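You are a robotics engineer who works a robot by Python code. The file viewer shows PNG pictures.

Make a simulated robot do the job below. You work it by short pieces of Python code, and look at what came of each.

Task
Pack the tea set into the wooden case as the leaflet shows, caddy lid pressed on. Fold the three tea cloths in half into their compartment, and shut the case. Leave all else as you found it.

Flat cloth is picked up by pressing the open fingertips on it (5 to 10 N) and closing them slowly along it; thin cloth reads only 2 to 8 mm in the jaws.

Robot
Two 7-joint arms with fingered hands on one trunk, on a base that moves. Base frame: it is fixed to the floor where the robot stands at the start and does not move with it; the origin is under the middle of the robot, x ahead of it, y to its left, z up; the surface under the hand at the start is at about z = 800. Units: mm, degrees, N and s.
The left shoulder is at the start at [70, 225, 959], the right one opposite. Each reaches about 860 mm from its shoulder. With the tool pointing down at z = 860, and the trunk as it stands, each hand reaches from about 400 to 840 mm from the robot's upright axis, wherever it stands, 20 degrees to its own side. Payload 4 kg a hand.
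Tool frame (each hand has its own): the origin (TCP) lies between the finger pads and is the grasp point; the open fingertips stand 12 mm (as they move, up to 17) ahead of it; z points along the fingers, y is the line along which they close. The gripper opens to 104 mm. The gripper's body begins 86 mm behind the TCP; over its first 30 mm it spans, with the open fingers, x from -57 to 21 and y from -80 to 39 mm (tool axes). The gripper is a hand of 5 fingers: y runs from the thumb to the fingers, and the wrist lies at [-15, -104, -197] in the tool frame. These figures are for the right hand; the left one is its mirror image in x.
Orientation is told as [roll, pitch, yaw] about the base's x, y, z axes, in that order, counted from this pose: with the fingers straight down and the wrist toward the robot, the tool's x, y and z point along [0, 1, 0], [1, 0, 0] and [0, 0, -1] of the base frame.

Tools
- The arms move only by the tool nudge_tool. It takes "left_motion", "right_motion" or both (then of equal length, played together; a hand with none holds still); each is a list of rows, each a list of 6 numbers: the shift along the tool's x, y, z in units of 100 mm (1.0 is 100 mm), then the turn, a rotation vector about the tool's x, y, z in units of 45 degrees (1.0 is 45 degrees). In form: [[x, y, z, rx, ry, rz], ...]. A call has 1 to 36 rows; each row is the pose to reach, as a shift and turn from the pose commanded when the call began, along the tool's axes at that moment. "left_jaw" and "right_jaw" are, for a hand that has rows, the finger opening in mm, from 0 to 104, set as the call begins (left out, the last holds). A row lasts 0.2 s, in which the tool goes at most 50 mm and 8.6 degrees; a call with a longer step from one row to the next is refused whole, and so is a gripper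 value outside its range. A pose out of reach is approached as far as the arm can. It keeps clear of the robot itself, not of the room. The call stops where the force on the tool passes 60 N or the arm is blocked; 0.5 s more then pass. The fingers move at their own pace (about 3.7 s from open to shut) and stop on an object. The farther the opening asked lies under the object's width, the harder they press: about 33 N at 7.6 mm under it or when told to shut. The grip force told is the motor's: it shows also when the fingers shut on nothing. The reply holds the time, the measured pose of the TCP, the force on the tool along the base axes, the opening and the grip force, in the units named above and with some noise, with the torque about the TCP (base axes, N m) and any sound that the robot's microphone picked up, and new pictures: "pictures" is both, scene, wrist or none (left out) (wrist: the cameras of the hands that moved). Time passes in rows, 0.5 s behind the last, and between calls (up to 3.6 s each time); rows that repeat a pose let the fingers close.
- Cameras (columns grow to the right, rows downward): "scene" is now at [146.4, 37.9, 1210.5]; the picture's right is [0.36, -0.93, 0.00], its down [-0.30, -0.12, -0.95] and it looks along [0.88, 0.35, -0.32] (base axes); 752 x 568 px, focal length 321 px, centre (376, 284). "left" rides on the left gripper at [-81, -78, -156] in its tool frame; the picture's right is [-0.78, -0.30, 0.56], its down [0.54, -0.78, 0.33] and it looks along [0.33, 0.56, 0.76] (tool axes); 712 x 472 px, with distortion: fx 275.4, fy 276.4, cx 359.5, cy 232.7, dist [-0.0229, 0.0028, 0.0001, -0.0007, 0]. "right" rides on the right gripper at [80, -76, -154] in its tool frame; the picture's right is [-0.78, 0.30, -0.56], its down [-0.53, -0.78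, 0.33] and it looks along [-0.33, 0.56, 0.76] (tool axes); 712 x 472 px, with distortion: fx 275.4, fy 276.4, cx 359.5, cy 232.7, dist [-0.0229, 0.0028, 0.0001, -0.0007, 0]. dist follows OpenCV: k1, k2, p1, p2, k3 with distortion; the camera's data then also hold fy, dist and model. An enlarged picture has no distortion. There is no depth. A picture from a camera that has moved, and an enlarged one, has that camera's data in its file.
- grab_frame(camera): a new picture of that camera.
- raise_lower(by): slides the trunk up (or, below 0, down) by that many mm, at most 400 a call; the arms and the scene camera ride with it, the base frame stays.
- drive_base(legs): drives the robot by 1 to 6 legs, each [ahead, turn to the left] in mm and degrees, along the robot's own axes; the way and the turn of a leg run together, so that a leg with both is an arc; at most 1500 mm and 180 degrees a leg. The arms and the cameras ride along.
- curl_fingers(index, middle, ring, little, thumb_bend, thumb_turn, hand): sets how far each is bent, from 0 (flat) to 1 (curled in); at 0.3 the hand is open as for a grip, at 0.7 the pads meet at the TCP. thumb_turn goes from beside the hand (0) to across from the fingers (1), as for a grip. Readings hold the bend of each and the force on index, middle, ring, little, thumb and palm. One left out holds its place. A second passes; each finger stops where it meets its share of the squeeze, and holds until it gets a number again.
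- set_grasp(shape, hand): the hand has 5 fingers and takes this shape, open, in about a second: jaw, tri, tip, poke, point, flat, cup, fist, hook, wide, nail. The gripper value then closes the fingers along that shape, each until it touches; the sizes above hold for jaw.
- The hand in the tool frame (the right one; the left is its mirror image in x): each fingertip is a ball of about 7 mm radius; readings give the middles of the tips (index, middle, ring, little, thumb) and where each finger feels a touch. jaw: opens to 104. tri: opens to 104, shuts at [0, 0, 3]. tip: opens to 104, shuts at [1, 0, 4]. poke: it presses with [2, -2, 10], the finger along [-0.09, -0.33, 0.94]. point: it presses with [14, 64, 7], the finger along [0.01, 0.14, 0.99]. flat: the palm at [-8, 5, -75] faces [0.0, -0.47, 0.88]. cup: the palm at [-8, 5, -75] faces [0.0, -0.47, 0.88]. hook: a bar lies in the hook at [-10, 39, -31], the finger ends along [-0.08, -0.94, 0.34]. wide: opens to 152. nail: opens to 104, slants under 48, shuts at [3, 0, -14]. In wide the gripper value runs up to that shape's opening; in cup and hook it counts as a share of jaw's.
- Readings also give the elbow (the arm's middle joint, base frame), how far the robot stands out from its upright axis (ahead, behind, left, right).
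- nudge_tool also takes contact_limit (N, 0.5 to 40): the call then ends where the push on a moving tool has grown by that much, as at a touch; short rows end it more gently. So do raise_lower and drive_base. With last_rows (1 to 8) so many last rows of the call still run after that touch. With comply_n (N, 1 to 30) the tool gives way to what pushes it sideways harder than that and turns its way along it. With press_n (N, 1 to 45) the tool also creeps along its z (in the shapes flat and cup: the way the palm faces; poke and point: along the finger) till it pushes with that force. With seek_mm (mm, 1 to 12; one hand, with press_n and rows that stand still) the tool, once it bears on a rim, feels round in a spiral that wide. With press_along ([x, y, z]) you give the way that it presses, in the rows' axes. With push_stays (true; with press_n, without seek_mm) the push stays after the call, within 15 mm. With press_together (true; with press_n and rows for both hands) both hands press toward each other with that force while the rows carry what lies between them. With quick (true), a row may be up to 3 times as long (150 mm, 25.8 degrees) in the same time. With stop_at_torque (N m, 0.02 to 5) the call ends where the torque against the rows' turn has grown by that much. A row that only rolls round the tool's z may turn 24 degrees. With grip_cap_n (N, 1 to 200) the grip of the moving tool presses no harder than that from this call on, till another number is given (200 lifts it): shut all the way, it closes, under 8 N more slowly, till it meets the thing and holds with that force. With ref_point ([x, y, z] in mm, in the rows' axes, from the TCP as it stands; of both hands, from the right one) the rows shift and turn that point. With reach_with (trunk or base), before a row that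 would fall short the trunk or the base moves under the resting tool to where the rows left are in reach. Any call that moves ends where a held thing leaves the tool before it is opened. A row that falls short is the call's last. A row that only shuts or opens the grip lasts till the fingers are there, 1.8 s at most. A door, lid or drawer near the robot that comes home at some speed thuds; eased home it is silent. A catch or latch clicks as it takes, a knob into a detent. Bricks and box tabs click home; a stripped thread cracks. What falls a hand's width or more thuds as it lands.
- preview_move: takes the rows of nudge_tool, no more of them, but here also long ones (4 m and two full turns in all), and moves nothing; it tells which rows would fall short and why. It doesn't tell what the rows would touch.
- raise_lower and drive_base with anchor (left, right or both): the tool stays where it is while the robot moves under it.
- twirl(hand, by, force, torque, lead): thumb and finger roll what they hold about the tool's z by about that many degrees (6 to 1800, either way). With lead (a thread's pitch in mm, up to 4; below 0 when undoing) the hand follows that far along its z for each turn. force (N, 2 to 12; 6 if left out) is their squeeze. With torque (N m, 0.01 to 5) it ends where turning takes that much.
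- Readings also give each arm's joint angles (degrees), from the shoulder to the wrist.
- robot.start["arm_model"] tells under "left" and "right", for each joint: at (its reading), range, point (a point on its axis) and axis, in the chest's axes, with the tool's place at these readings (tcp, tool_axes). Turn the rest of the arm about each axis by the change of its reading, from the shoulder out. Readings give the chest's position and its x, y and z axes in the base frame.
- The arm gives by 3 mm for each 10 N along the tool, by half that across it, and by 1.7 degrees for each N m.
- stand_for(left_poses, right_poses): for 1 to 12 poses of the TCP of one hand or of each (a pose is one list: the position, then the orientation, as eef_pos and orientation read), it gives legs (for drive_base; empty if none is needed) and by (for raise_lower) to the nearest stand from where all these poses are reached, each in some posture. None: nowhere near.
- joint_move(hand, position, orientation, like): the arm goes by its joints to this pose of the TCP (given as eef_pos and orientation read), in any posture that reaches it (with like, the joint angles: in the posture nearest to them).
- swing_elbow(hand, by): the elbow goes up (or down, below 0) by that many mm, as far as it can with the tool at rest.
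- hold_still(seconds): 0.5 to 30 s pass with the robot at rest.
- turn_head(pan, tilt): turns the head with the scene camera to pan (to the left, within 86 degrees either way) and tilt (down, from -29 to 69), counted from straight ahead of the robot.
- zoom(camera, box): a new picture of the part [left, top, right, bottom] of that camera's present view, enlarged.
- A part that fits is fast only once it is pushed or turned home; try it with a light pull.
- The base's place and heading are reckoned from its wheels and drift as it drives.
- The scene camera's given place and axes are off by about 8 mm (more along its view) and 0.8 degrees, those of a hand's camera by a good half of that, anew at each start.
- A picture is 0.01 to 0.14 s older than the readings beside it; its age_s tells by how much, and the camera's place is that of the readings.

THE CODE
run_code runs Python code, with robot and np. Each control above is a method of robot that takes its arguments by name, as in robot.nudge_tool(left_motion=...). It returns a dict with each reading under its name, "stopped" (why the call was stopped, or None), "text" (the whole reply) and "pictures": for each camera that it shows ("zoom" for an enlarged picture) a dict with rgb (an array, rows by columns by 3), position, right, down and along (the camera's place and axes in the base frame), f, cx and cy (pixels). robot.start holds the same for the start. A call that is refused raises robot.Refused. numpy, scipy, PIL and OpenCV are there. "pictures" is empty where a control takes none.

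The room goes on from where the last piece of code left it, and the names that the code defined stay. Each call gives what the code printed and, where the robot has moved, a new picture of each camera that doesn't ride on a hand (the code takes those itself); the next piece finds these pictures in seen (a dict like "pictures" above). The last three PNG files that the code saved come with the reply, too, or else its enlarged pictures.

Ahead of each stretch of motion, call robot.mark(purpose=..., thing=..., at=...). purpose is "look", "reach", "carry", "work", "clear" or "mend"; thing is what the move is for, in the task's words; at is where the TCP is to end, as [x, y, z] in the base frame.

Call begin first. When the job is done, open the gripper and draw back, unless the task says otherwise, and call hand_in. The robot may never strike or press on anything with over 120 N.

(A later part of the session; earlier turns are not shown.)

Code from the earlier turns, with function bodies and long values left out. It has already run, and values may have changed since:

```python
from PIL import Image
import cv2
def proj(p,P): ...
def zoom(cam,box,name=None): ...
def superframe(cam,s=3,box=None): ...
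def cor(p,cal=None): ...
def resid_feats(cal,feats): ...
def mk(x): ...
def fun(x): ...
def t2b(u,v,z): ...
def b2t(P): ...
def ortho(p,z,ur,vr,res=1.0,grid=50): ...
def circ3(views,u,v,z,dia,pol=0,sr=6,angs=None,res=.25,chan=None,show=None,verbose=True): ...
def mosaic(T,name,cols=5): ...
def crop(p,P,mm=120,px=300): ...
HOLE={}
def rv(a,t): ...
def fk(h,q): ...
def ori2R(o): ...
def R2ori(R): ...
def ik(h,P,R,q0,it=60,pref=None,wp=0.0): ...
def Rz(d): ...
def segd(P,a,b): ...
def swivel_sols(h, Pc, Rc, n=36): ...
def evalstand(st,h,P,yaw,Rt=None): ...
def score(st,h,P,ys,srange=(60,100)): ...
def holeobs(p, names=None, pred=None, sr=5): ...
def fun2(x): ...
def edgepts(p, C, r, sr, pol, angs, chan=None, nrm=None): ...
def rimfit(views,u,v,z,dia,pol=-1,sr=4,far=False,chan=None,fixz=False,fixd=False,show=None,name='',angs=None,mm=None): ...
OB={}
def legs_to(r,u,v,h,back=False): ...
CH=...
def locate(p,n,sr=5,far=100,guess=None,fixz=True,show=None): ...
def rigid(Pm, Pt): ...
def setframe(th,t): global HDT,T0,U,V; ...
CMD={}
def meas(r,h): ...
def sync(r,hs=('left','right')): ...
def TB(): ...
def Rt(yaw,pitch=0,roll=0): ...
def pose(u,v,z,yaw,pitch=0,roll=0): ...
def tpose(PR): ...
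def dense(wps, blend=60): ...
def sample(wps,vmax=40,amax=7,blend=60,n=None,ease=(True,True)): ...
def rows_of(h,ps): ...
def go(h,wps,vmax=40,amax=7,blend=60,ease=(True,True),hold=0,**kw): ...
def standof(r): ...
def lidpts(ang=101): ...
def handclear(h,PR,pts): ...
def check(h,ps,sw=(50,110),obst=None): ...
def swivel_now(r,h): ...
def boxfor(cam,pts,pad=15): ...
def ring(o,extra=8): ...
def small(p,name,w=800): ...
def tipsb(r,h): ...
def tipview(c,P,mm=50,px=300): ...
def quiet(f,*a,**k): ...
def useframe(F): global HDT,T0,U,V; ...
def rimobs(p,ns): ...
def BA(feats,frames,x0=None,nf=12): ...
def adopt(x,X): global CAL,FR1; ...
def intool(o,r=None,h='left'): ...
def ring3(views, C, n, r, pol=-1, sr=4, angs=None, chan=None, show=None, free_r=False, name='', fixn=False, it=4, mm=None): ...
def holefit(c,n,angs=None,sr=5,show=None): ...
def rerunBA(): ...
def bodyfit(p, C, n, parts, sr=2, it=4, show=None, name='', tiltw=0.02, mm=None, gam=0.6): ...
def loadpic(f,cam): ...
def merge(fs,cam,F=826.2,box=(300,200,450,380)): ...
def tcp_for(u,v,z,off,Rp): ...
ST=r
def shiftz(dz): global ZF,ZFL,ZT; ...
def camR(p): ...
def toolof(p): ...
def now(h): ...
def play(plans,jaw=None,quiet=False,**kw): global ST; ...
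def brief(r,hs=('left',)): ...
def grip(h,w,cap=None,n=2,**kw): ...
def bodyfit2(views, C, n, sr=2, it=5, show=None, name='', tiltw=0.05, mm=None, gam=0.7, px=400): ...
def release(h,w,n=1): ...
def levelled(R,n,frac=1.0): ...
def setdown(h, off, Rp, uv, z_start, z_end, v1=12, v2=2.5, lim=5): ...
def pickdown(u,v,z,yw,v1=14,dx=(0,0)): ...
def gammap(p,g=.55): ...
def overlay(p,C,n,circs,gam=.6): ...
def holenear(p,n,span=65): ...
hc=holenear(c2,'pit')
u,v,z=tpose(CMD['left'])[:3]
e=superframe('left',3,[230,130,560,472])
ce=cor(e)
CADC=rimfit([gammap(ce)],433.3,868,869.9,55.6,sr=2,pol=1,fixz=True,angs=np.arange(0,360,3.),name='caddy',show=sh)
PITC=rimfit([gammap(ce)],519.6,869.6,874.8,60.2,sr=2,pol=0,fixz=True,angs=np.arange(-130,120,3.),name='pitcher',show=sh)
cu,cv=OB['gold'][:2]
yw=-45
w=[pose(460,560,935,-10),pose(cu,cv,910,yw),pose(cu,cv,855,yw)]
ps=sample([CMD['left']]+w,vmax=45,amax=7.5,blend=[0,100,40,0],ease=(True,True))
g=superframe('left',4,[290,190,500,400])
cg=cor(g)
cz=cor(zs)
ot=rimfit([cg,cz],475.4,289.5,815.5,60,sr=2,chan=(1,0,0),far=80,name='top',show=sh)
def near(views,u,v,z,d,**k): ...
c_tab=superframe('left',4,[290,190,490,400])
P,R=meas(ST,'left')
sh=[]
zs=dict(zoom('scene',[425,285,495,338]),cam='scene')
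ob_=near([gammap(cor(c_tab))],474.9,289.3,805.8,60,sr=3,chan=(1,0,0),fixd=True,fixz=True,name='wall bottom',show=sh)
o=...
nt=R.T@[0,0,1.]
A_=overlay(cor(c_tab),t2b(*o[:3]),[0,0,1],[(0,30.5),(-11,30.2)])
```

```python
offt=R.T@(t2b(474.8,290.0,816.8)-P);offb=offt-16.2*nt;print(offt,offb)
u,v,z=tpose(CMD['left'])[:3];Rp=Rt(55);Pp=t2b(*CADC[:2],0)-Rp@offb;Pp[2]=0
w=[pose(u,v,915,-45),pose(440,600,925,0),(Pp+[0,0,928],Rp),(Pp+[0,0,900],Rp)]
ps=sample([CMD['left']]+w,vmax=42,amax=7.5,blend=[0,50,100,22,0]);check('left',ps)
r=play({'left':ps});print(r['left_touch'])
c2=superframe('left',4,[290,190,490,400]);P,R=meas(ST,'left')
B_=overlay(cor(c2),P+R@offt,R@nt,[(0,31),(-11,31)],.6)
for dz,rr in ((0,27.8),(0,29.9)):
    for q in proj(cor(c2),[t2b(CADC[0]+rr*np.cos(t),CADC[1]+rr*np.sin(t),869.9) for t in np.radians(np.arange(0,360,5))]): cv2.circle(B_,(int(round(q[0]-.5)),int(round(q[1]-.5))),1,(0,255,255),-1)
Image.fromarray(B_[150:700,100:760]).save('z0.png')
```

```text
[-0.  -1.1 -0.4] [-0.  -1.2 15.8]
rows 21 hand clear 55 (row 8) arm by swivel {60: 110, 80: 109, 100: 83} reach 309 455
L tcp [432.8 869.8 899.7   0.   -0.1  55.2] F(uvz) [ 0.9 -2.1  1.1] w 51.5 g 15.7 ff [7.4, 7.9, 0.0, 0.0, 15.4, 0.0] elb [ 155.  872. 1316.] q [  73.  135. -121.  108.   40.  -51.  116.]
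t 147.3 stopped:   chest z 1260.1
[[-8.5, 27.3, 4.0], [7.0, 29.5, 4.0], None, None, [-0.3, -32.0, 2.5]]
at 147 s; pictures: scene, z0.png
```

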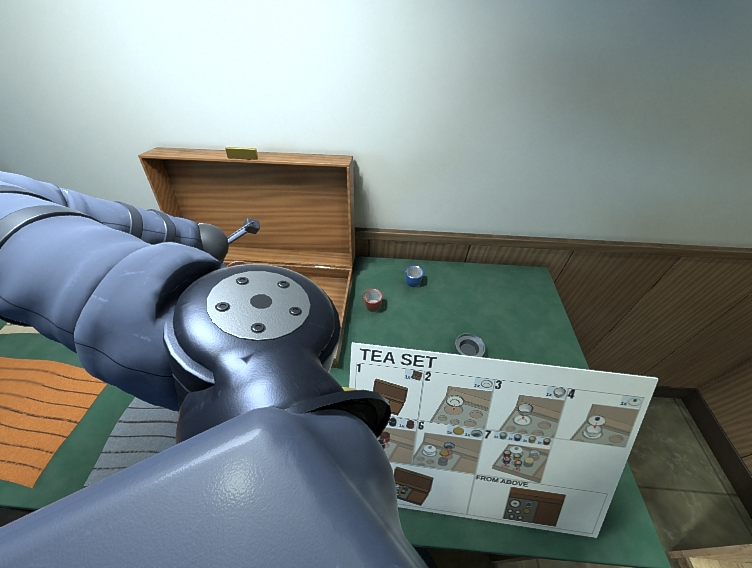

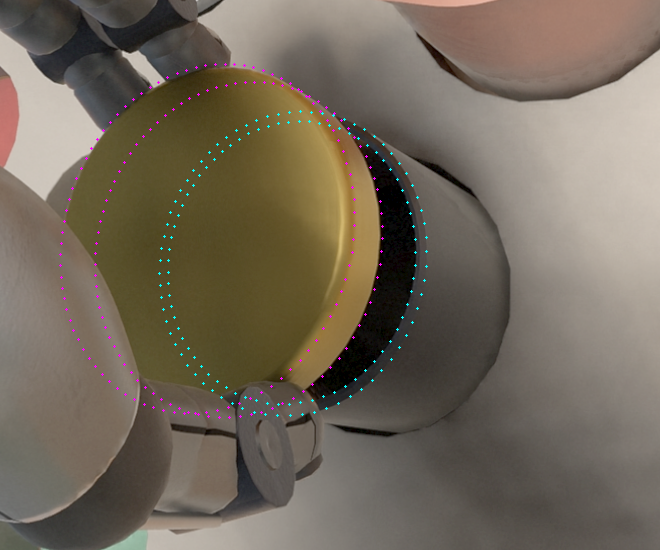

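```python
dd=b2t(cor(c2)['position'])-CADC[:3];a0=np.degrees(np.arctan2(dd[1],dd[0]))
oc=rimfit([gammap(cor(c2),.5)],*CADC[:3],55.6,sr=1.2,pol=1,fixz=True,fixd=True,angs=a0+np.arange(-65,65,2.),name='caddy')
Rp=levelled(CMD['left'][1],R@nt);tg=(CADC[:2]+oc[:2])/2
r=setdown('left',offb,Rp,tg,874,861,v1=5,v2=1.5,lim=6)
c3=superframe('left',4,[290,190,490,400]);Image.fromarray(gammap(c3,.6)['rgb'][150:700,100:760]).save('z0.png')
```

```text
caddy c [433.1 868.  869.9] dia 55.6 med 0.01 in 1.00 n 59
L tcp [434.2 868.9 880.2   0.   -0.1  55.1] F(uvz) [2.5 1.8 1.5] w 52.5 g 15.5 ff [8.1, 8.6, 0.0, 0.0, 15.5, 0.1] elb [ 164.  872. 1303.] q [  75.  133. -125.  106.   37.  -51.  118.]
t 150.7 stopped: stopped in row 9 (left hand): the force on the tool changed by as much as was asked; the c  chest z 1260.0
ref at [433.5 868.  864.4] [[-7.5, 28.3, 3.4], [7.6, 27.8, 3.4], None, None, [0.0, -31.4, 3.0]]
at 151 s; pictures: scene, z0.png
```

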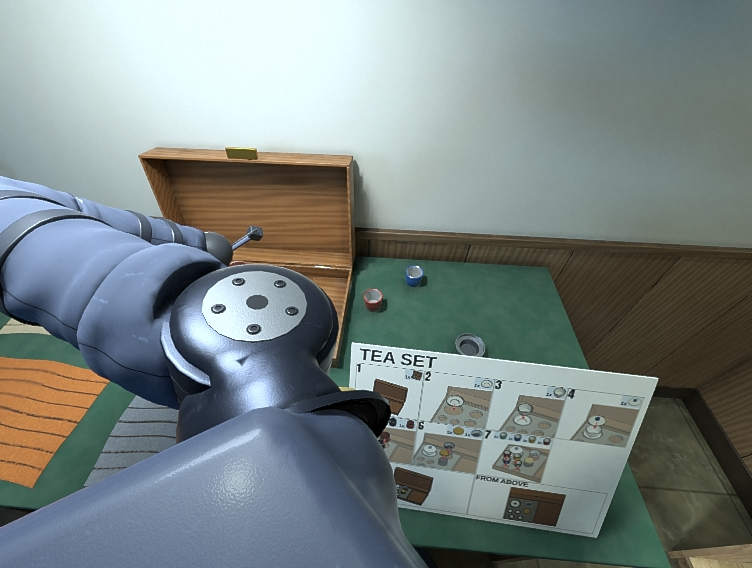

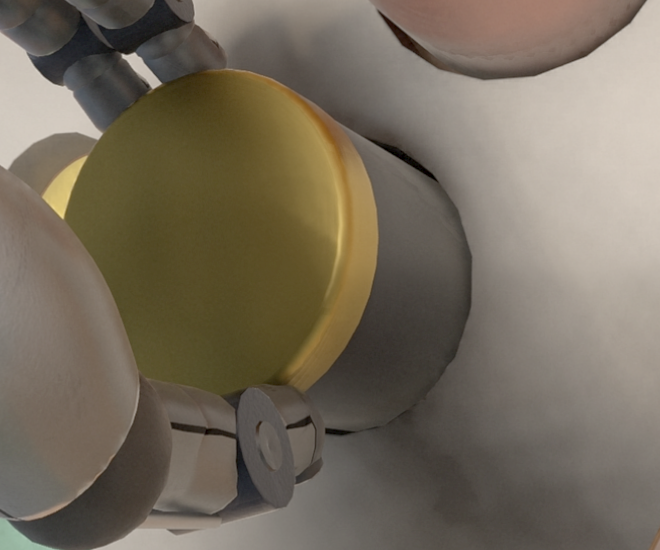

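```python
robot.mark(purpose="work", thing="caddy lid", at=list(CMD['left'][0]))
r=play({'left':[CMD['left']]*7},press_n=20,grip_cap_n=28,jaw=35);print(r['text'].split('\n')[-6:],r['left_touch'],r['left_fingertips'])
c3=superframe('left',4,[290,190,490,400]);Image.fromarray(gammap(c3,.6)['rgb'][150:700,100:760]).save('z0.png')
```

```text
L tcp [434.5 868.4 877.2  -0.3  -0.5  55.1] F(uvz) [ 0.9  2.5 19.9] w 48.2 g 28.5 ff [14.6, 16.2, 0.0, 0.0, 28.7, 0.1] elb [ 166.  871. 1299.] q [  76.  133. -126.  105.   36.  -50.  119.]
t 152.9 stopped:  ['heard: snap'] chest z 1260.1
['robot x, y, heading: [209.8, 226.9, -77.9]', 'stands out: [620.0, 270.0, 760.0, 350.0]', 'chest position: [204.7, 225.1, 1260.1]', 'chest axes: [[0.2172, -0.9761, 0.0], [0.9761, 0.2172, 0.0025], [-0.0024, -0.0006, 1.0]]', 'head pan, tilt: [62.0, 47.9]', 'heard: snap'] [[-7.0, 27.8, 4.2], [7.0, 29.5, 4.2], None, None, [1.7, -31.7, 3.4]] [[-8.6, 32.5, 4.7], [8.9, 32.8, 4.0], [25.3, -4.8, -65.3], [37.2, -4.7, -71.9], [1.6, -35.9, 3.0]]
at 153 s; pictures: scene, z0.png
```

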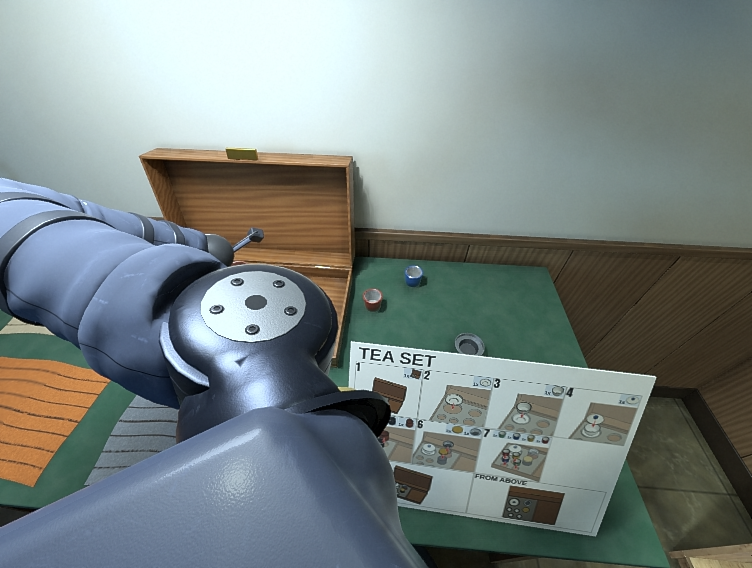

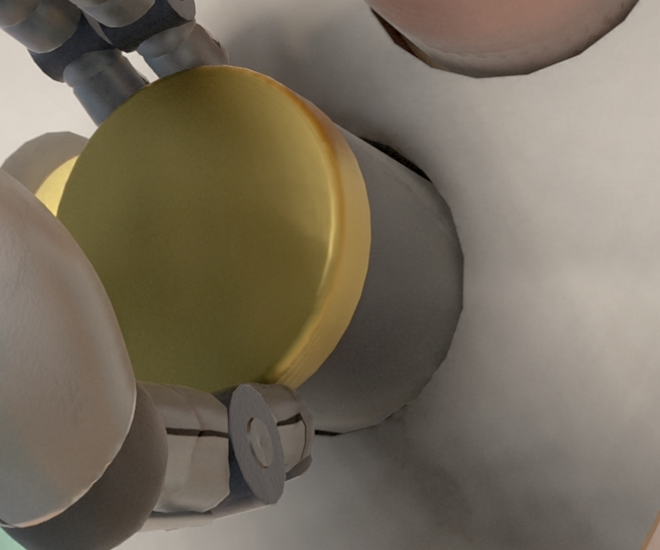

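```python
print(tpose(now('left')))
P0,R0_=CMD['left']
ps=[(P0+[0,0,d],R0_) for d in (2,4,6,8,8)]
r=robot.nudge_tool(left_motion=rows_of('left',ps));ST=r;brief(r);CMD['left']=(meas(r,'left')[0],R0_)
c4=superframe('left',4,[290,190,490,400])
Image.fromarray(np.hstack([gammap(c3,.6)['rgb'][150:700,100:700],gammap(c4,.6)['rgb'][150:700,100:700]])).save('z0.png')
```

```text
[434.5 868.3 877.2  -0.3  -0.5  55.1]
L tcp [434.3 868.6 878.3  -0.1  -0.2  55.1] F(uvz) [1.5 2.2 5.2] w 47.9 g 27.6 ff [14.0, 15.5, 0.0, 0.0, 27.7, 0.0] elb [ 165.  871. 1302.] q [  76.  133. -125.  106.   37.  -51.  119.]
t 154.0 stopped:   chest z 1260.0
at 154 s; pictures: scene, z0.png
```

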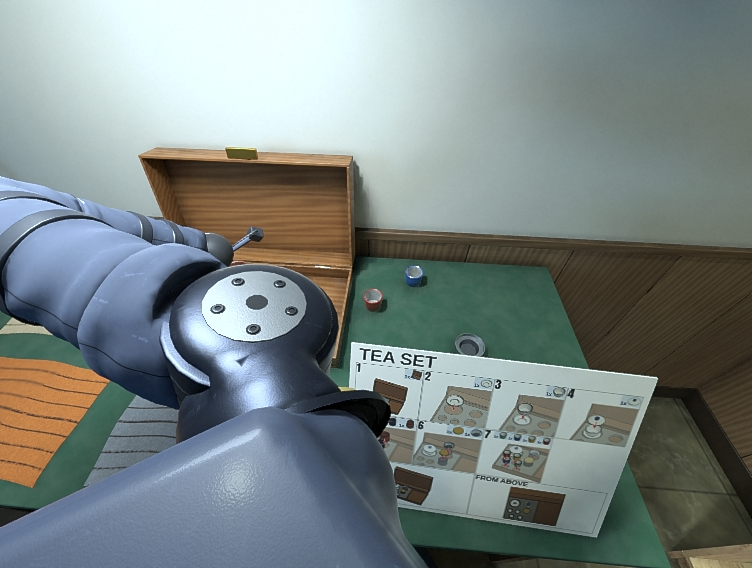

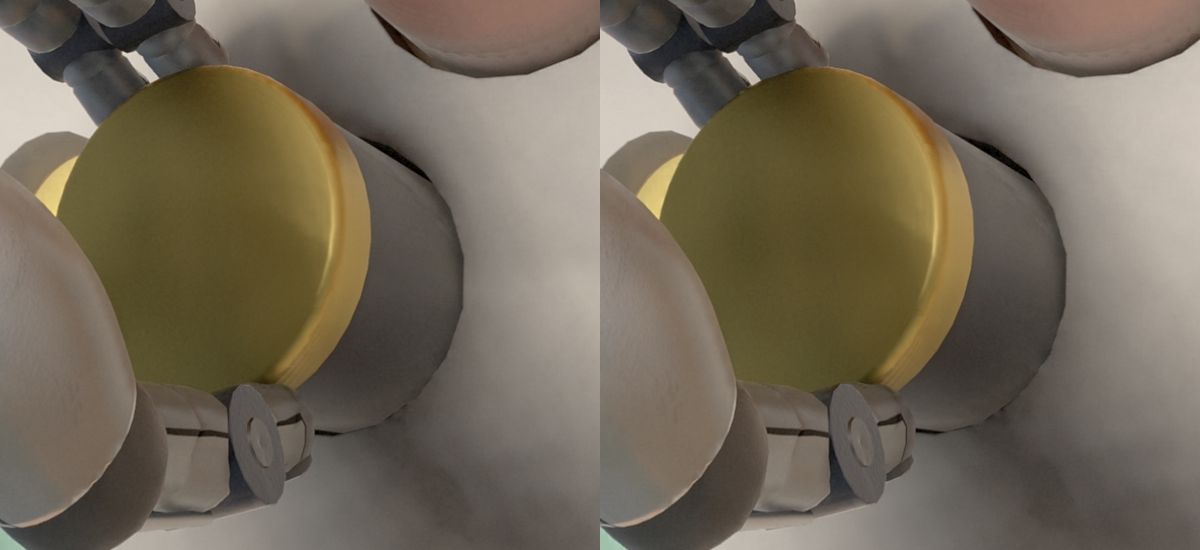

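```python
P0,R0_=CMD['left']
ps=[(P0+[0,0,d],R0_) for d in (3,6,8.5,8.5)]
r=robot.nudge_tool(left_motion=rows_of('left',ps));ST=r;brief(r);CMD['left']=(meas(r,'left')[0],R0_)
c5=superframe('left',4,[290,190,490,400])
Image.fromarray(gammap(c5,.6)['rgb'][150:700,100:700]).save('z0.png')
```

```text
L tcp [434.3 868.4 884.8   0.   -0.1  55.1] F(uvz) [-0.5  2.3 -2.2] w 47.2 g 28.6 ff [13.4, 14.7, 0.0, 0.1, 27.4, 0.0] elb [ 162.  871. 1307.] q [  74.  134. -124.  106.   38.  -51.  118.]
t 155.1 stopped:   chest z 1260.1
at 155 s; pictures: scene, z0.png
```

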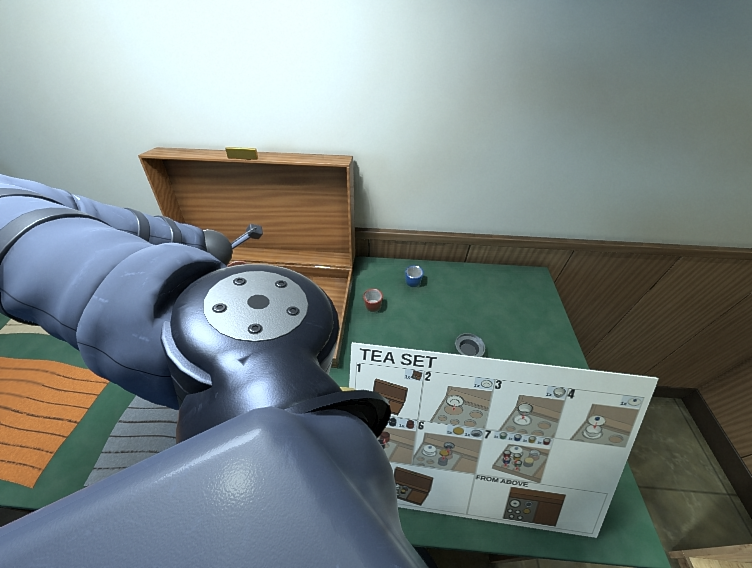

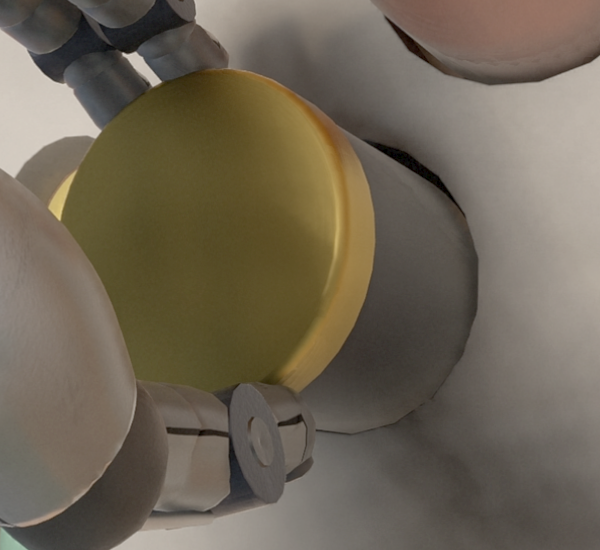

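```python
P0,R0_=CMD['left']
r=go('left',[(P0+[0,0,-9],R0_)],vmax=2,contact_limit=5,ease=(False,False))
robot.mark(purpose="clear", thing="caddy lid", at=list(t2b(433,860,925)))
r=release('left',80)
u,v,z=tpose(CMD['left'])[:3];cu,cv=OB['strainer'][:2]
robot.mark(purpose="reach", thing="strainer", at=list(t2b(cu,cv,822)))
yw=-80;w=[pose(u,v,930,55),pose(440,560,930,-30),pose(cu+15,cv+20,905,yw),pose(cu,cv,860,yw)]
ps=sample([CMD['left']]+w,vmax=45,amax=7.5,blend=[0,30,100,40,0]);check('left',ps)
r=play({'left':ps},jaw=90);print(swivel_now(r,'left'))
g=superframe('left',4,[290,190,500,400]);cg=cor(g);sh=[]
o=rimfit([cg],*OB['strainer'],sr=2,fixz=True,far=95,name='strainer',show=sh)
oi=rimfit([cg],o[0],o[1],814.8,45.5,sr=2,pol=1,fixz=True,angs=np.arange(0,360,3.),name='inner',show=sh)
Image.fromarray(np.hstack([cv2.resize(x_,(400,400)) for x_ in sh+[g['rgb']]])).save('z0.png')
```

```text
L tcp [433.5 869.  878.6   0.   -0.1  55.1] F(uvz) [1.2 0.2 1.8] w 47.5 g 28.2 ff [13.4, 14.8, 0.0, 0.0, 27.5, 0.1] elb [ 164.  871. 1303.] q [  75.  133. -125.  106.   37.  -50.  119.]
t 156.8 stopped: stopped in row 5 (left hand): the force on the tool changed by as much as was asked; the c  chest z 1260.0
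L tcp [433.7 869.  878.1   0.   -0.1  55.1] F(uvz) [ 0.5 -0.4  1.2] w 78.5 g 0.0 ff [0.0, 0.1, 0.0, 0.0, 0.0, 0.0] elb [ 165.  871. 1302.] q [  76.  133. -125.  106.   37.  -50.  119.]
t 158.3 stopped:   chest z 1260.1
[[-8.6, 46.8, 3.5], [8.3, 47.5, 3.6], [24.9, -7.7, -56.9], [37.9, -7.8, -62.8], [-0.4, -47.7, 3.0]] None
rows 24 hand clear 55 (row 21) arm by swivel {60: 118, 80: 118, 100: 93} reach 320 412
L tcp [372.9 272.2 860.5  -0.1   0.  -79.8] F(uvz) [-3.6 -1.2 -3.4] w 88.8 g 0.0 ff [0.0, 0.0, 0.0, 0.0, 0.0, 0.0] elb [ 374.  659. 1189.] q [ 48.  74. -79. 109.  52. -31.  27.]
t 163.5 stopped:   chest z 1259.4
(np.float64(81.0), 118)
strainer c [372.6 271.6 822.3] dia 68.1 med 0.00 in 1.00 n 64
inner c [371.7 272.2 814.8] dia 45.4 med 0.00 in 0.98 n 113
at 163 s; pictures: scene, z0.png
```

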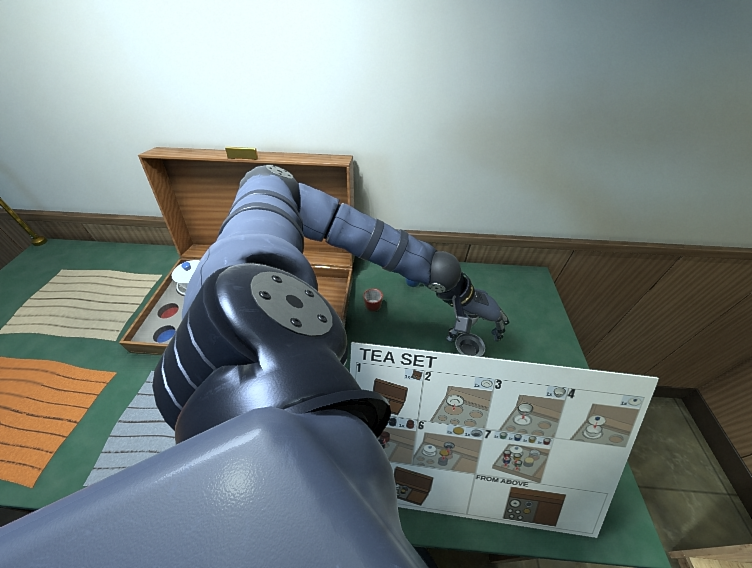

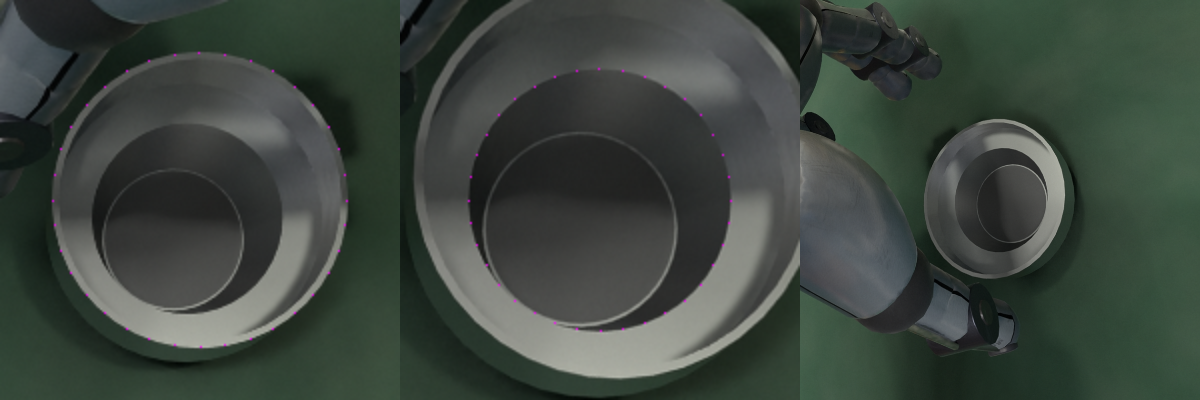

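```python
r=pickdown(372.4,271.7,821.3,-80,dx=(0,.4))
robot.mark(purpose="carry", thing="strainer", at=list(t2b(*PITC[:2],884)))
r=grip('left',45,cap=8,n=2)
c_tab=superframe('left',4,[290,190,490,400]);P,R=meas(ST,'left');sh=[]
STR=[(0,34.05,-1,np.r_[-175:-62:1.5,-25:-5:1.],None),(-8.2,22.7,1,np.r_[-250:-10:3.],None)]
C0,n0=bodyfit2([(cor(c_tab),STR)],t2b(372.4,271.7,822.3),[0,0,1],sr=2,show=sh,tiltw=.05);off=R.T@(C0-P);nt=R.T@n0;print(off)
o=rimfit([cor(c_tab)],372.4,271.7,822.3,68.1,sr=2,fixz=True,fixd=True,angs=np.r_[-260:-100:2.],name='rim');print(intool(o))
mosaic(sh,'z0.png',1)
```

```text
L tcp [372.1 271.2 821.3  -0.1  -0.1 -79.8] F(uvz) [-3.7 -0.6 -2.3] w 88.8 g 0.0 ff [0.0, 0.1, 0.1, 0.0, 0.0, 0.0] elb [ 373.  649. 1170.] q [ 44.  71. -79. 104.  47. -28.  29.]
t 165.0 stopped:   chest z 1259.4
L tcp [372.2 271.3 821.6  -0.1  -0.1 -79.8] F(uvz) [-3.2 -0.1 -2.8] w 60.7 g 8.1 ff [4.1, 3.3, 0.0, 0.0, 7.5, 0.0] elb [ 373.  649. 1170.] q [ 44.  71. -79. 104.  47. -28.  29.]
t 166.5 stopped:   chest z 1259.4
[[-8.9, 37.9, 4.0], [8.0, 38.4, 4.6], [24.3, -6.9, -61.5], [35.3, -7.2, -67.3], [-0.1, -38.0, 2.5]] [[-8.4, 33.5, 4.6], [7.0, 33.0, 4.8], None, None, [-0.6, -32.4, 2.4]]
 c [371.2 271.2 824.3] tilt u,v [0.9 0.2] med 0.10 in 0.84 n 161
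[-1.  -0.1 -2.7]
rim c [372.2 269.9 822.3] dia 68.1 med 0.02 in 0.99 n 77
[-0.2  1.4 -0.7]
at 166 s; pictures: scene, z0.png
```

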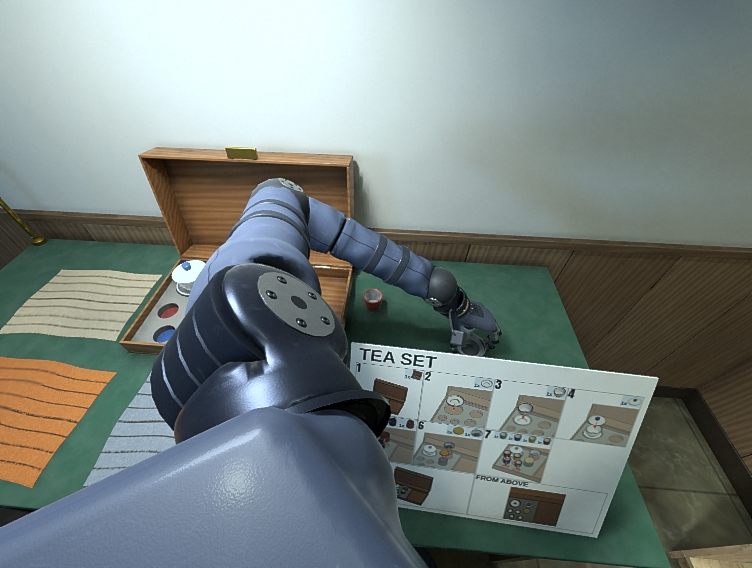

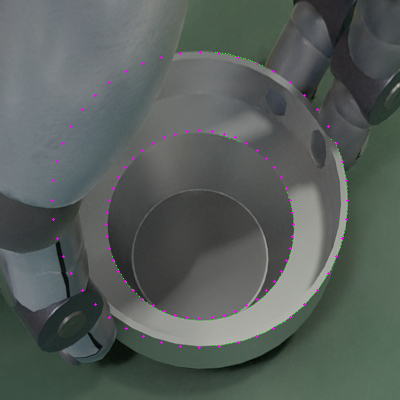

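```python
off=np.array([-.3,1.1,-.9]);nt=R.T@[0,0,1.];offb=off-21.7*nt
u,v,z=tpose(CMD['left'])[:3];Rp=Rt(60);Pp=t2b(*PITC[:2],0)-Rp@offb;Pp[2]=0
w=[pose(u+10,v,920,-80),pose(460,600,935,-10),(Pp+[0,0,940],Rp),(Pp+[0,0,907],Rp)]
ps=sample([CMD['left']]+w,vmax=42,amax=7.5,blend=[0,50,100,25,0]);check('left',ps)
r=play({'left':ps});print(r['left_touch'])
c2=superframe('left',4,[290,190,490,400]);P,R=meas(ST,'left')
B_=overlay(cor(c2),P+R@off,R@nt,[(0,34.05),(-8.2,22.7)],.6)
for q in proj(cor(c2),[t2b(PITC[0]+30.1*np.cos(t),PITC[1]+30.1*np.sin(t),874.8) for t in np.radians(np.arange(0,360,5))]): cv2.circle(B_,(int(round(q[0]-.5)),int(round(q[1]-.5))),1,(0,255,255),-1)
Image.fromarray(B_[150:700,100:760]).save('z0.png')
```

```text
rows 25 hand clear 50 (row 22) arm by swivel {60: 114, 80: 111, 100: 87} reach 316 474
L tcp [517.7 868.8 906.3  -0.3   0.   60. ] F(uvz) [-0.3 -0.4 -1.3] w 60.7 g 7.7 ff [4.2, 3.3, 0.0, 0.0, 7.5, 0.0] elb [ 247.  825. 1335.] q [  56.  119. -111.   92.   57.  -45.  118.]
t 171.9 stopped:   chest z 1260.0
[[-7.1, 32.6, 4.5], [7.0, 32.8, 5.6], None, None, [-0.8, -32.7, 2.2]]
at 172 s; pictures: scene, z0.png
```

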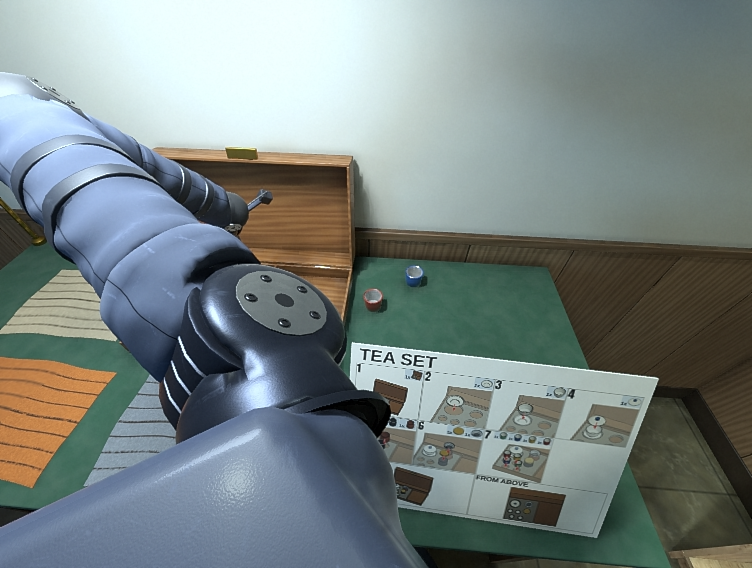

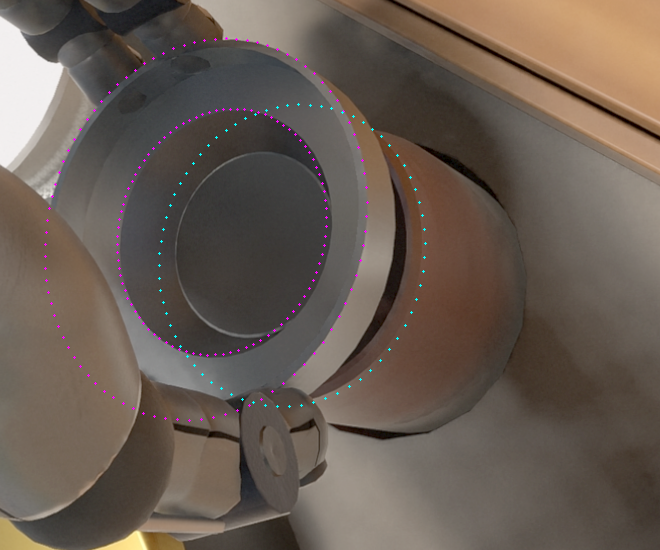

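```python
Rp=levelled(CMD['left'][1],R@nt)
r=setdown('left',offb,Rp,PITC[:2]+[0,.3],870,856,v1=6,v2=2,lim=5)
c3=superframe('left',3,[290,190,490,400]);small(gammap(c3,.6),'z0.png',450)
```

```text
L tcp [518.6 868.2 885.1   0.   -0.1  60. ] F(uvz) [1.3 1.2 1.8] w 61.1 g 8.1 ff [4.8, 3.7, 0.0, 0.0, 7.5, 0.0] elb [ 261.  818. 1323.] q [  57.  116. -115.   90.   56.  -43.  121.]
t 175.0 stopped: stopped in row 7 (left hand): the force on the tool changed by as much as was asked; the c  chest z 1259.9
ref at [519.4 869.  864.3] [[-7.4, 33.2, 6.3], [7.5, 33.2, 4.3], None, None, [-0.7, -32.7, 3.4]]
at 175 s; pictures: scene, z0.png
```

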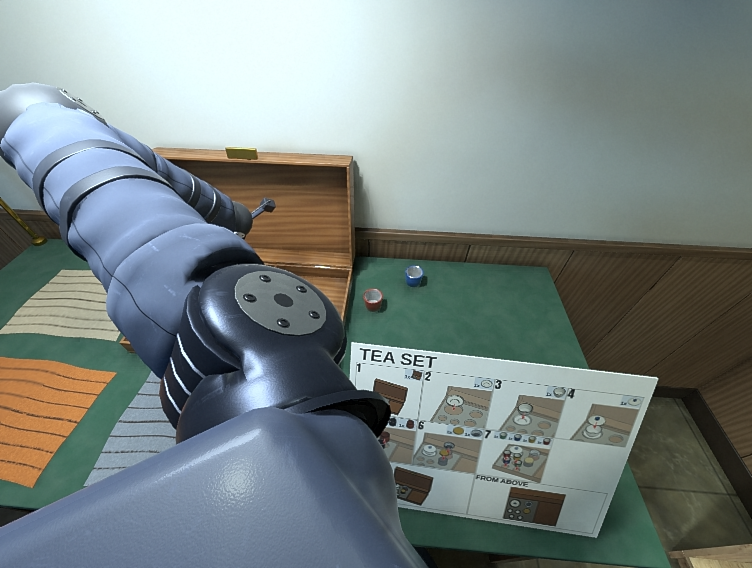

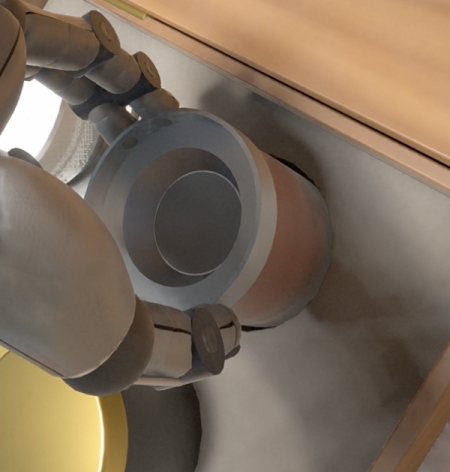

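```python
robot.mark(purpose="clear", thing="strainer", at=list(t2b(500,850,925)))
r=release('left',82)
def to_cup(name,yw,via,jaw=70):
    u,v,z,_,_,y0=tpose(CMD['left']);cu,cv=OB[name][:2]
    robot.mark(purpose="reach", thing=name+" cup", at=list(t2b(cu,cv,840)))
    w=[pose(u,v,max(z+42,905),y0)]+via+[pose(cu,cv,915,yw),pose(cu,cv,880,yw)]
    ps=sample([CMD['left']]+w,vmax=45,amax=7.5,blend=[0,18]+[100]*len(via)+[30,0]);check('left',ps);return ps
def see_cup(name):
    global g,cg
    g=superframe('left',4,[290,190,500,400]);cg=cor(g);sh=[]
    o=rimfit([cg],*OB[name][:2],843.6,47.6,sr=2,fixz=True,far=90,chan=CH[name],name=name,show=sh)
    Image.fromarray(np.hstack([cv2.resize(x_,(300,300)) for x_ in sh+[g['rgb']]])).save('z0.png');return o
ps=to_cup('red',-15,[pose(470,720,935,20)])
r=play({'left':ps},jaw=82);o=see_cup('red')
```

```text
L tcp [518.  868.2 883.6   0.1   0.1  60. ] F(uvz) [ 0.9  2.4 -1.3] w 81.8 g 0.1 ff [0.1, 0.0, 0.0, 0.1, 0.1, 0.1] elb [ 261.  818. 1323.] q [  57.  116. -115.   90.   56.  -43.  121.]
t 176.5 stopped:   chest z 1260.0
[[-7.8, 48.1, 4.4], [8.8, 47.9, 4.9], [23.4, -6.9, -58.0], [36.7, -7.7, -63.2], [-0.4, -49.2, 2.8]] None
rows 15 hand clear 18 (row 11) arm by swivel {60: 126, 80: 126, 100: 125} reach 341 477
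L tcp [485.6 508.  879.2  -0.2   0.  -15.1] F(uvz) [-0.5  1.1 -0.7] w 81.8 g 0.0 ff [0.0, 0.0, 0.0, 0.1, 0.1, 0.0] elb [ 321.  768. 1288.] q [ 51. 102. -95. 117.  22. -42. 101.]
t 179.8 stopped:   chest z 1260.0
red c [484.3 507.7 843.6] dia 48.8 med 0.10 in 0.78 n 54
at 180 s; pictures: scene, z0.png
```

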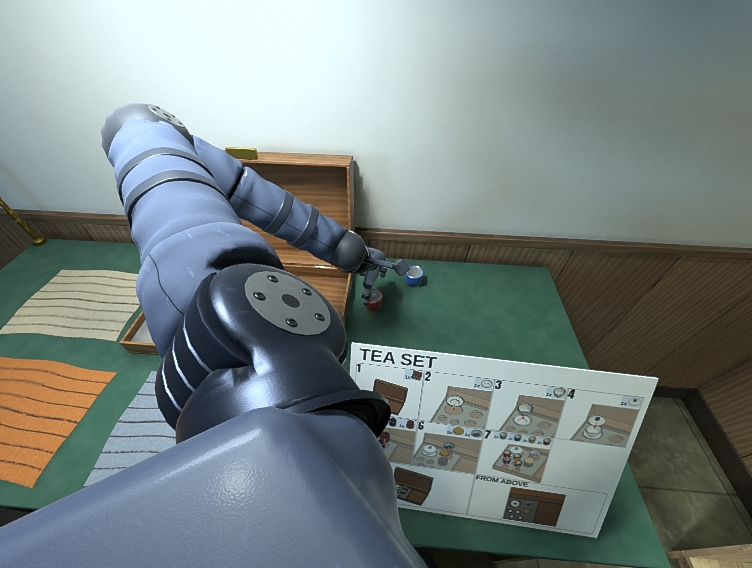

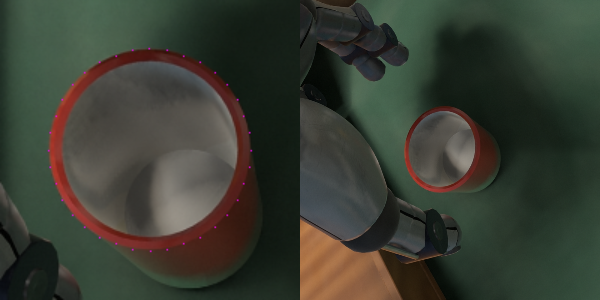

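```python
CC=dict(red=(1,-1,0),blue=(-1,0,1),green=(-1,1,0),yellow=(.5,.5,-1))
def cupin(c,name,u,v,z=843.4,d=42.0,angs=None,fixd=False,show=None,sr=2.5):
    dd=np.array([u,v])-b2t(c['position'])[:2];a0=np.degrees(np.arctan2(dd[1],dd[0]))
    return rimfit([gammap(c,.7)],u,v,z,d,pol=1,sr=sr,chan=CC[name],fixz=True,fixd=fixd,angs=a0+(np.arange(0,360,3.) if angs is None else angs),name=name+' inner',show=show)
oi=cupin(cg,'red',484.6,508.3)
def take_cup(name,oi,yw,hole):
    global c_tab,off,nt,offb
    r=pickdown(oi[0],oi[1],839.5,yw,dx=(0,.5))
    robot.mark(purpose="carry", thing=name+" cup", at=list(t2b(*HOLE[hole][:2],847)))
    r=grip('left',28,cap=8,n=2);assert min(r['left_finger forces'][i] for i in (0,1,4))>1.5
    c_tab=superframe('left',4,[300,200,470,380]);P,R=meas(ST,'left')
    o=cupin(cor(c_tab),name,oi[0],oi[1],d=oi[3],fixd=True,angs=np.arange(-180,0,2.));off=intool(o);nt=R.T@[0,0,1.];offb=off-42.8*nt;print(off)
    return overlay(cor(c_tab),P+R@off,[0,0,1],[(0,oi[3]/2),(-40,22.6)])[130:600,80:620]
def carry_cup(name,hole,yw,via,A_,dia):
    global c2,hc,Rp
    u,v,z,_,_,y0=tpose(CMD['left']);Rp=Rt(yw);Pp=t2b(*HOLE[hole][:2],0)-Rp@offb;Pp[2]=0
    w=[pose(u,v,915,y0)]+via+[(Pp+[0,0,925],Rp),(Pp+[0,0,876],Rp)]
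    ps=sample([CMD['left']]+w,vmax=42,amax=7.5,blend=[0,35]+[100]*len(via)+[28,0]);check('left',ps)
    r=play({'left':ps});print(r['left_touch'])
    c2=superframe('left',4,[300,200,480,380]);P,R=meas(ST,'left')
    B_=overlay(cor(c2),P+R@off,R@nt,[(0,dia/2),(-40,22.6)])[130:600,80:700]
    hc=holenear(c2,hole);print(HOLE[hole]);Image.fromarray(np.hstack([A_,B_])).save('z0.png')
A_=take_cup('red',oi,-15,'red')
carry_cup('red','red',0,[pose(375,700,935,-5),pose(375,930,935,0)],A_,oi[3])
```

```text
red inner c [484.7 507.8 843.4] dia 42.7 med 0.00 in 1.00 n 120
L tcp [484.7 508.4 839.3  -0.2   0.  -15.1] F(uvz) [ 0.5  2.7 -2.5] w 81.8 g 0.1 ff [0.0, 0.0, 0.0, 0.1, 0.0, 0.0] elb [ 335.  751. 1268.] q [  49.   96. -100.  112.   14.  -41.  110.]
t 181.3 stopped:   chest z 1260.0
L tcp [484.9 508.2 839.5  -0.2  -0.1 -15.1] F(uvz) [-0.4  2.6 -2.7] w 40.3 g 8.1 ff [3.9, 4.2, 0.1, 0.0, 8.1, 0.0] elb [ 335.  750. 1268.] q [  49.   96. -100.  112.   14.  -41.  110.]
t 183.2 stopped:   chest z 1260.0
[[-9.2, 25.0, 4.1], [9.7, 25.9, 4.1], [24.2, -6.5, -61.7], [35.3, -7.5, -68.1], [-0.4, -30.1, 3.9]] [[-7.8, 21.0, 3.5], [6.1, 21.8, 2.7], None, None, [-0.4, -25.3, 2.9]]
red inner c [484.4 508.4 843.4] dia 42.7 med 0.10 in 1.00 n 75
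[-0.  -0.5 -3.9]
rows 19 hand clear 26 (row 2) arm by swivel {60: 129, 80: 129, 100: 122} reach 298 561
L tcp [374.7 862.4 932.9   1.    0.1  -0.8] F(uvz) [-1.7  0.8 -2.2] w 39.9 g 8.0 ff [4.0, 4.3, 0.0, 0.1, 7.8, 0.1] elb [ 102.  859. 1391.] q [  58.  147. -127.  110.  -65.   -5.  172.]
t 186.7 stopped:  ['left hand out of reach, approached as far as the arm can: row 13 (row 13: joint 2, 7 at its end (1 is at the shoulder); short by 32.0 mm and 1.0 degrees)'] chest z 1259.6
[[-7.6, 21.0, 3.5], [6.5, 21.3, 2.9], None, None, [-0.3, -24.9, 1.8]]
red c [ 405.6 1016.8  825.7] dia 48.8 med 0.51 in 0.58 n 52
[ 405.8 1016.9  825.7]
at 187 s; pictures: scene, z0.png
```

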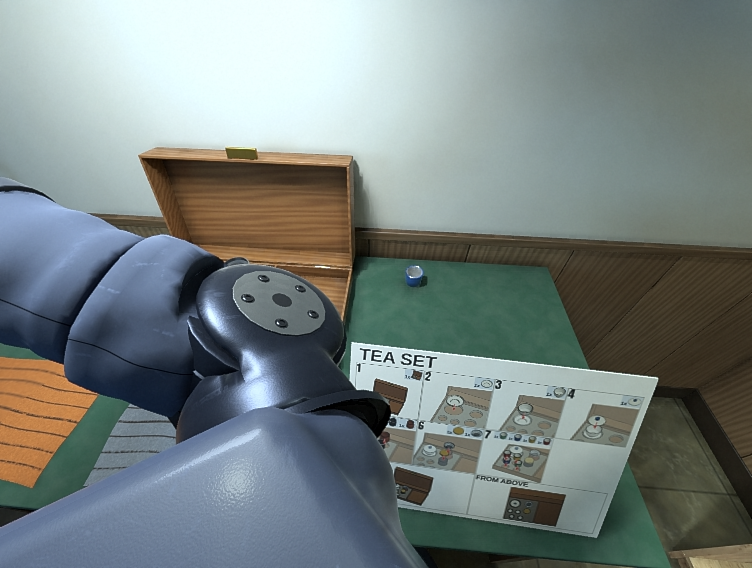

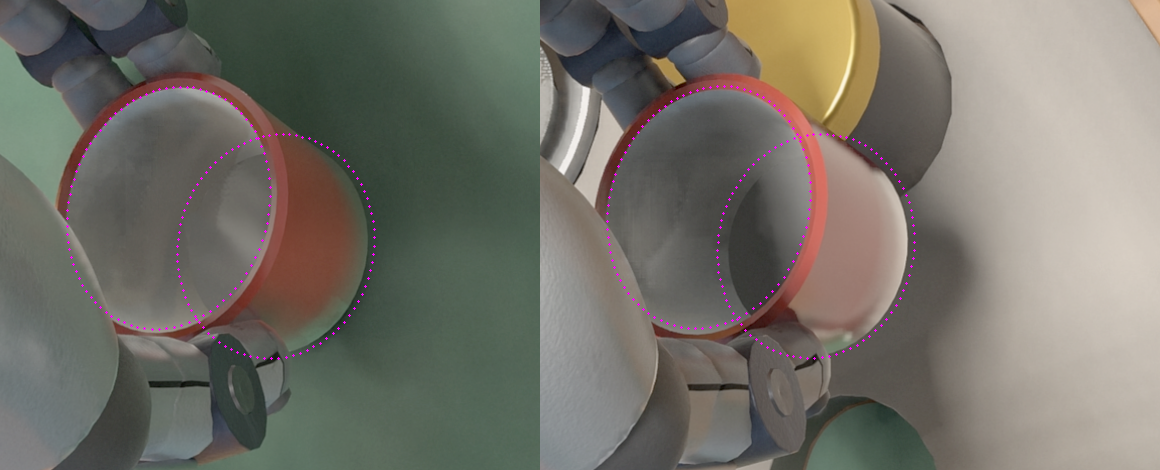

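```python
def sols(h,PR,n=24):
    st=standof(ST);Rb=Rz(st[2]);C=np.array([st[0],st[1],st[3]])
    o=swivel_sols(h,Rb.T@(b2t(PR[0])-C),Rb.T@TB().T@PR[1],n=n)
    for x in o: x['Et']=C+Rb@x['E']
    return o
print(swivel_now(ST,'left'))
for nm,PR in (('now',CMD['left']),('red0',pose(405.8,1016.9,876,0)),('red20',pose(405.8,1016.9,876,20))):
    print(nm)
    for x in sols('left',PR):
        if x['q'][5]<0: print('  ',x['s'],x['q'].round(),round(x['mg']),x['Et'].round())
def prev(h,ps):
    t=robot.preview_move(**{h+'_motion':rows_of(h,ps)})['text'].split('\n');t=[l for l in t if 'fingertips at the last' not in l];print(t);return t[0].startswith('every row')
for yw in (0,15,25):
    Rp=Rt(yw);Pp=t2b(*HOLE['red'][:2],0)-Rp@offb;Pp[2]=0
    ps=sample([CMD['left'],pose(385,940,930,yw),(Pp+[0,0,925],Rp),(Pp+[0,0,846],Rp)],blend=[0,60,28,0]);prev('left',ps)
```

```text
(np.float64(6.0), 177)
now
   0.0 [  31.  131. -129.  110.  -75.  -31. -159.] 13 [ 221.  798. 1427.]
   15.0 [  45.  138. -129.  110.  -77.  -19. -167.] 5 [ 165.  830. 1419.]
   120.0 [-55.   7.  87. 110.  63. -67. -10.] 11 [ -28.  812. 1071.]
   135.0 [-43.   7.  95. 110.  57. -77. -17.] 23 [  -3.  777. 1022.]
   150.0 [-31.   9. 102. 110.  50. -88. -25.] 27 [ 34. 738. 984.]
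   165.0 [-19.  12. 109. 110.  41. -97. -34.] 18 [ 80. 698. 961.]
   180.0 [  -8.   17.  115.  110.   31. -104.  -44.] 11 [133. 661. 953.]
   195.0 [   3.   22.  121.  110.   20. -110.  -56.] 5 [190. 628. 961.]
   210.0 [  15.   29.  125.  110.    7. -112.  -69.] 3 [245. 603. 984.]
   225.0 [  26.   36.  128.  110.   -6. -112.  -83.] 3 [ 296.  585. 1022.]
   240.0 [  38.   43.  129.  110.  -19. -110.  -96.] 5 [ 338.  578. 1071.]
   255.0 [  52.   51.  128.  110.  -31. -104. -108.] 11 [ 370.  581. 1128.]
   270.0 [  68.   58.  124.  110.  -41.  -97. -118.] 18 [ 389.  594. 1190.]
   285.0 [  90.   64.  114.  110.  -49.  -88. -127.] 27 [ 393.  616. 1251.]
   300.0 [ 118.   67.   97.  110.  -56.  -78. -135.] 34 [ 382.  646. 1309.]
   300.0 [ -62.  113.  -83.  110.  -56.  -78. -135.] 4 [ 382.  646. 1309.]
   315.0 [ 149.   67.   78.  110.  -62.  -67. -142.] 21 [ 358.  682. 1358.]
   315.0 [ -31.  113. -102.  110.  -62.  -67. -142.] 30 [ 358.  682. 1358.]
   330.0 [  -5.  117. -117.  110.  -68.  -55. -148.] 24 [ 321.  721. 1395.]
   345.0 [  16.  124. -125.  110.  -72.  -43. -154.] 18 [ 274.  760. 1419.]
red0
   30.0 [  79.  137. -144.   65. -162.  -26.  -93.] 2 [ 139.  879. 1290.]
   105.0 [-63.  23.  81.  65.  90. -51. -41.] 3 [  48.  859. 1125.]
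   120.0 [-55.  23.  90.  65.  78. -60. -42.] 11 [  57.  841. 1089.]
   135.0 [-46.  23. 100.  65.  67. -68. -44.] 20 [  74.  820. 1059.]
   150.0 [-38.  25. 109.  65.  56. -75. -49.] 28 [  99.  799. 1036.]
   165.0 [-30.  29. 118.  65.  45. -81. -54.] 29 [ 131.  778. 1021.]
   180.0 [-22.  33. 127.  65.  33. -87. -60.] 20 [ 166.  758. 1016.]
   195.0 [-15.  38. 136.  65.  20. -90. -68.] 11 [ 203.  742. 1021.]
   195.0 [165. 142. -44.  65.  20. -90. -68.] 5 [ 203.  742. 1021.]
   210.0 [ -9.  44. 144.  65.   8. -92. -76.] 3 [ 239.  730. 1036.]
   300.0 [ -60.   86.  -85.   65.  -65.  -69. -117.] 6 [ 321.  768. 1236.]
   300.0 [ 120.   94.   95.   65.  -65.  -69. -117.] 46 [ 321.  768. 1236.]
red20
   30.0 [  74.  137. -141.   76. -155.   -7.  -83.] 6 [ 137.  877. 1308.]
   45.0 [  82.  144. -134.   76.  127.  -10.  -16.] 3 [  99.  886. 1281.]
   105.0 [-63.  20.  79.  76.  69. -46.  -5.] 3 [  29.  854. 1119.]
   120.0 [-54.  19.  88.  76.  61. -55. -11.] 12 [  38.  832. 1078.]
   135.0 [-44.  19.  97.  76.  52. -63. -17.] 22 [  57.  807. 1043.]
   150.0 [-35.  21. 106.  76.  43. -70. -24.] 31 [  85.  781. 1016.]
   165.0 [-26.  24. 115.  76.  34. -76. -31.] 32 [120. 755. 999.]
   180.0 [-17.  29. 123.  76.  24. -80. -40.] 24 [160. 731. 994.]
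   195.0 [ -9.  34. 131.  76.  14. -83. -49.] 16 [202. 711. 999.]
   210.0 [ -1.  40. 138.  76.   3. -85. -58.] 9 [ 244.  696. 1016.]
   225.0 [  7.  47. 145.  76.  -8. -84. -68.] 2 [ 281.  687. 1043.]
   300.0 [  84.   88.  132.   76.  -56.  -59. -108.] 15 [ 343.  741. 1247.]
['left hand would fall short: row 2, 3, 4, 5, 6, 7, 8 (row 2: joint 2, 7 at its end (1 is at the shoulder); short by 27.0 mm and 1.0 degrees; another posture of the arm reaches the last pose; with reach_with the robot looks for a place from which the rows are in reach)']
['every row is in reach']
['every row is in reach']
at 187 s; pictures: scene
```

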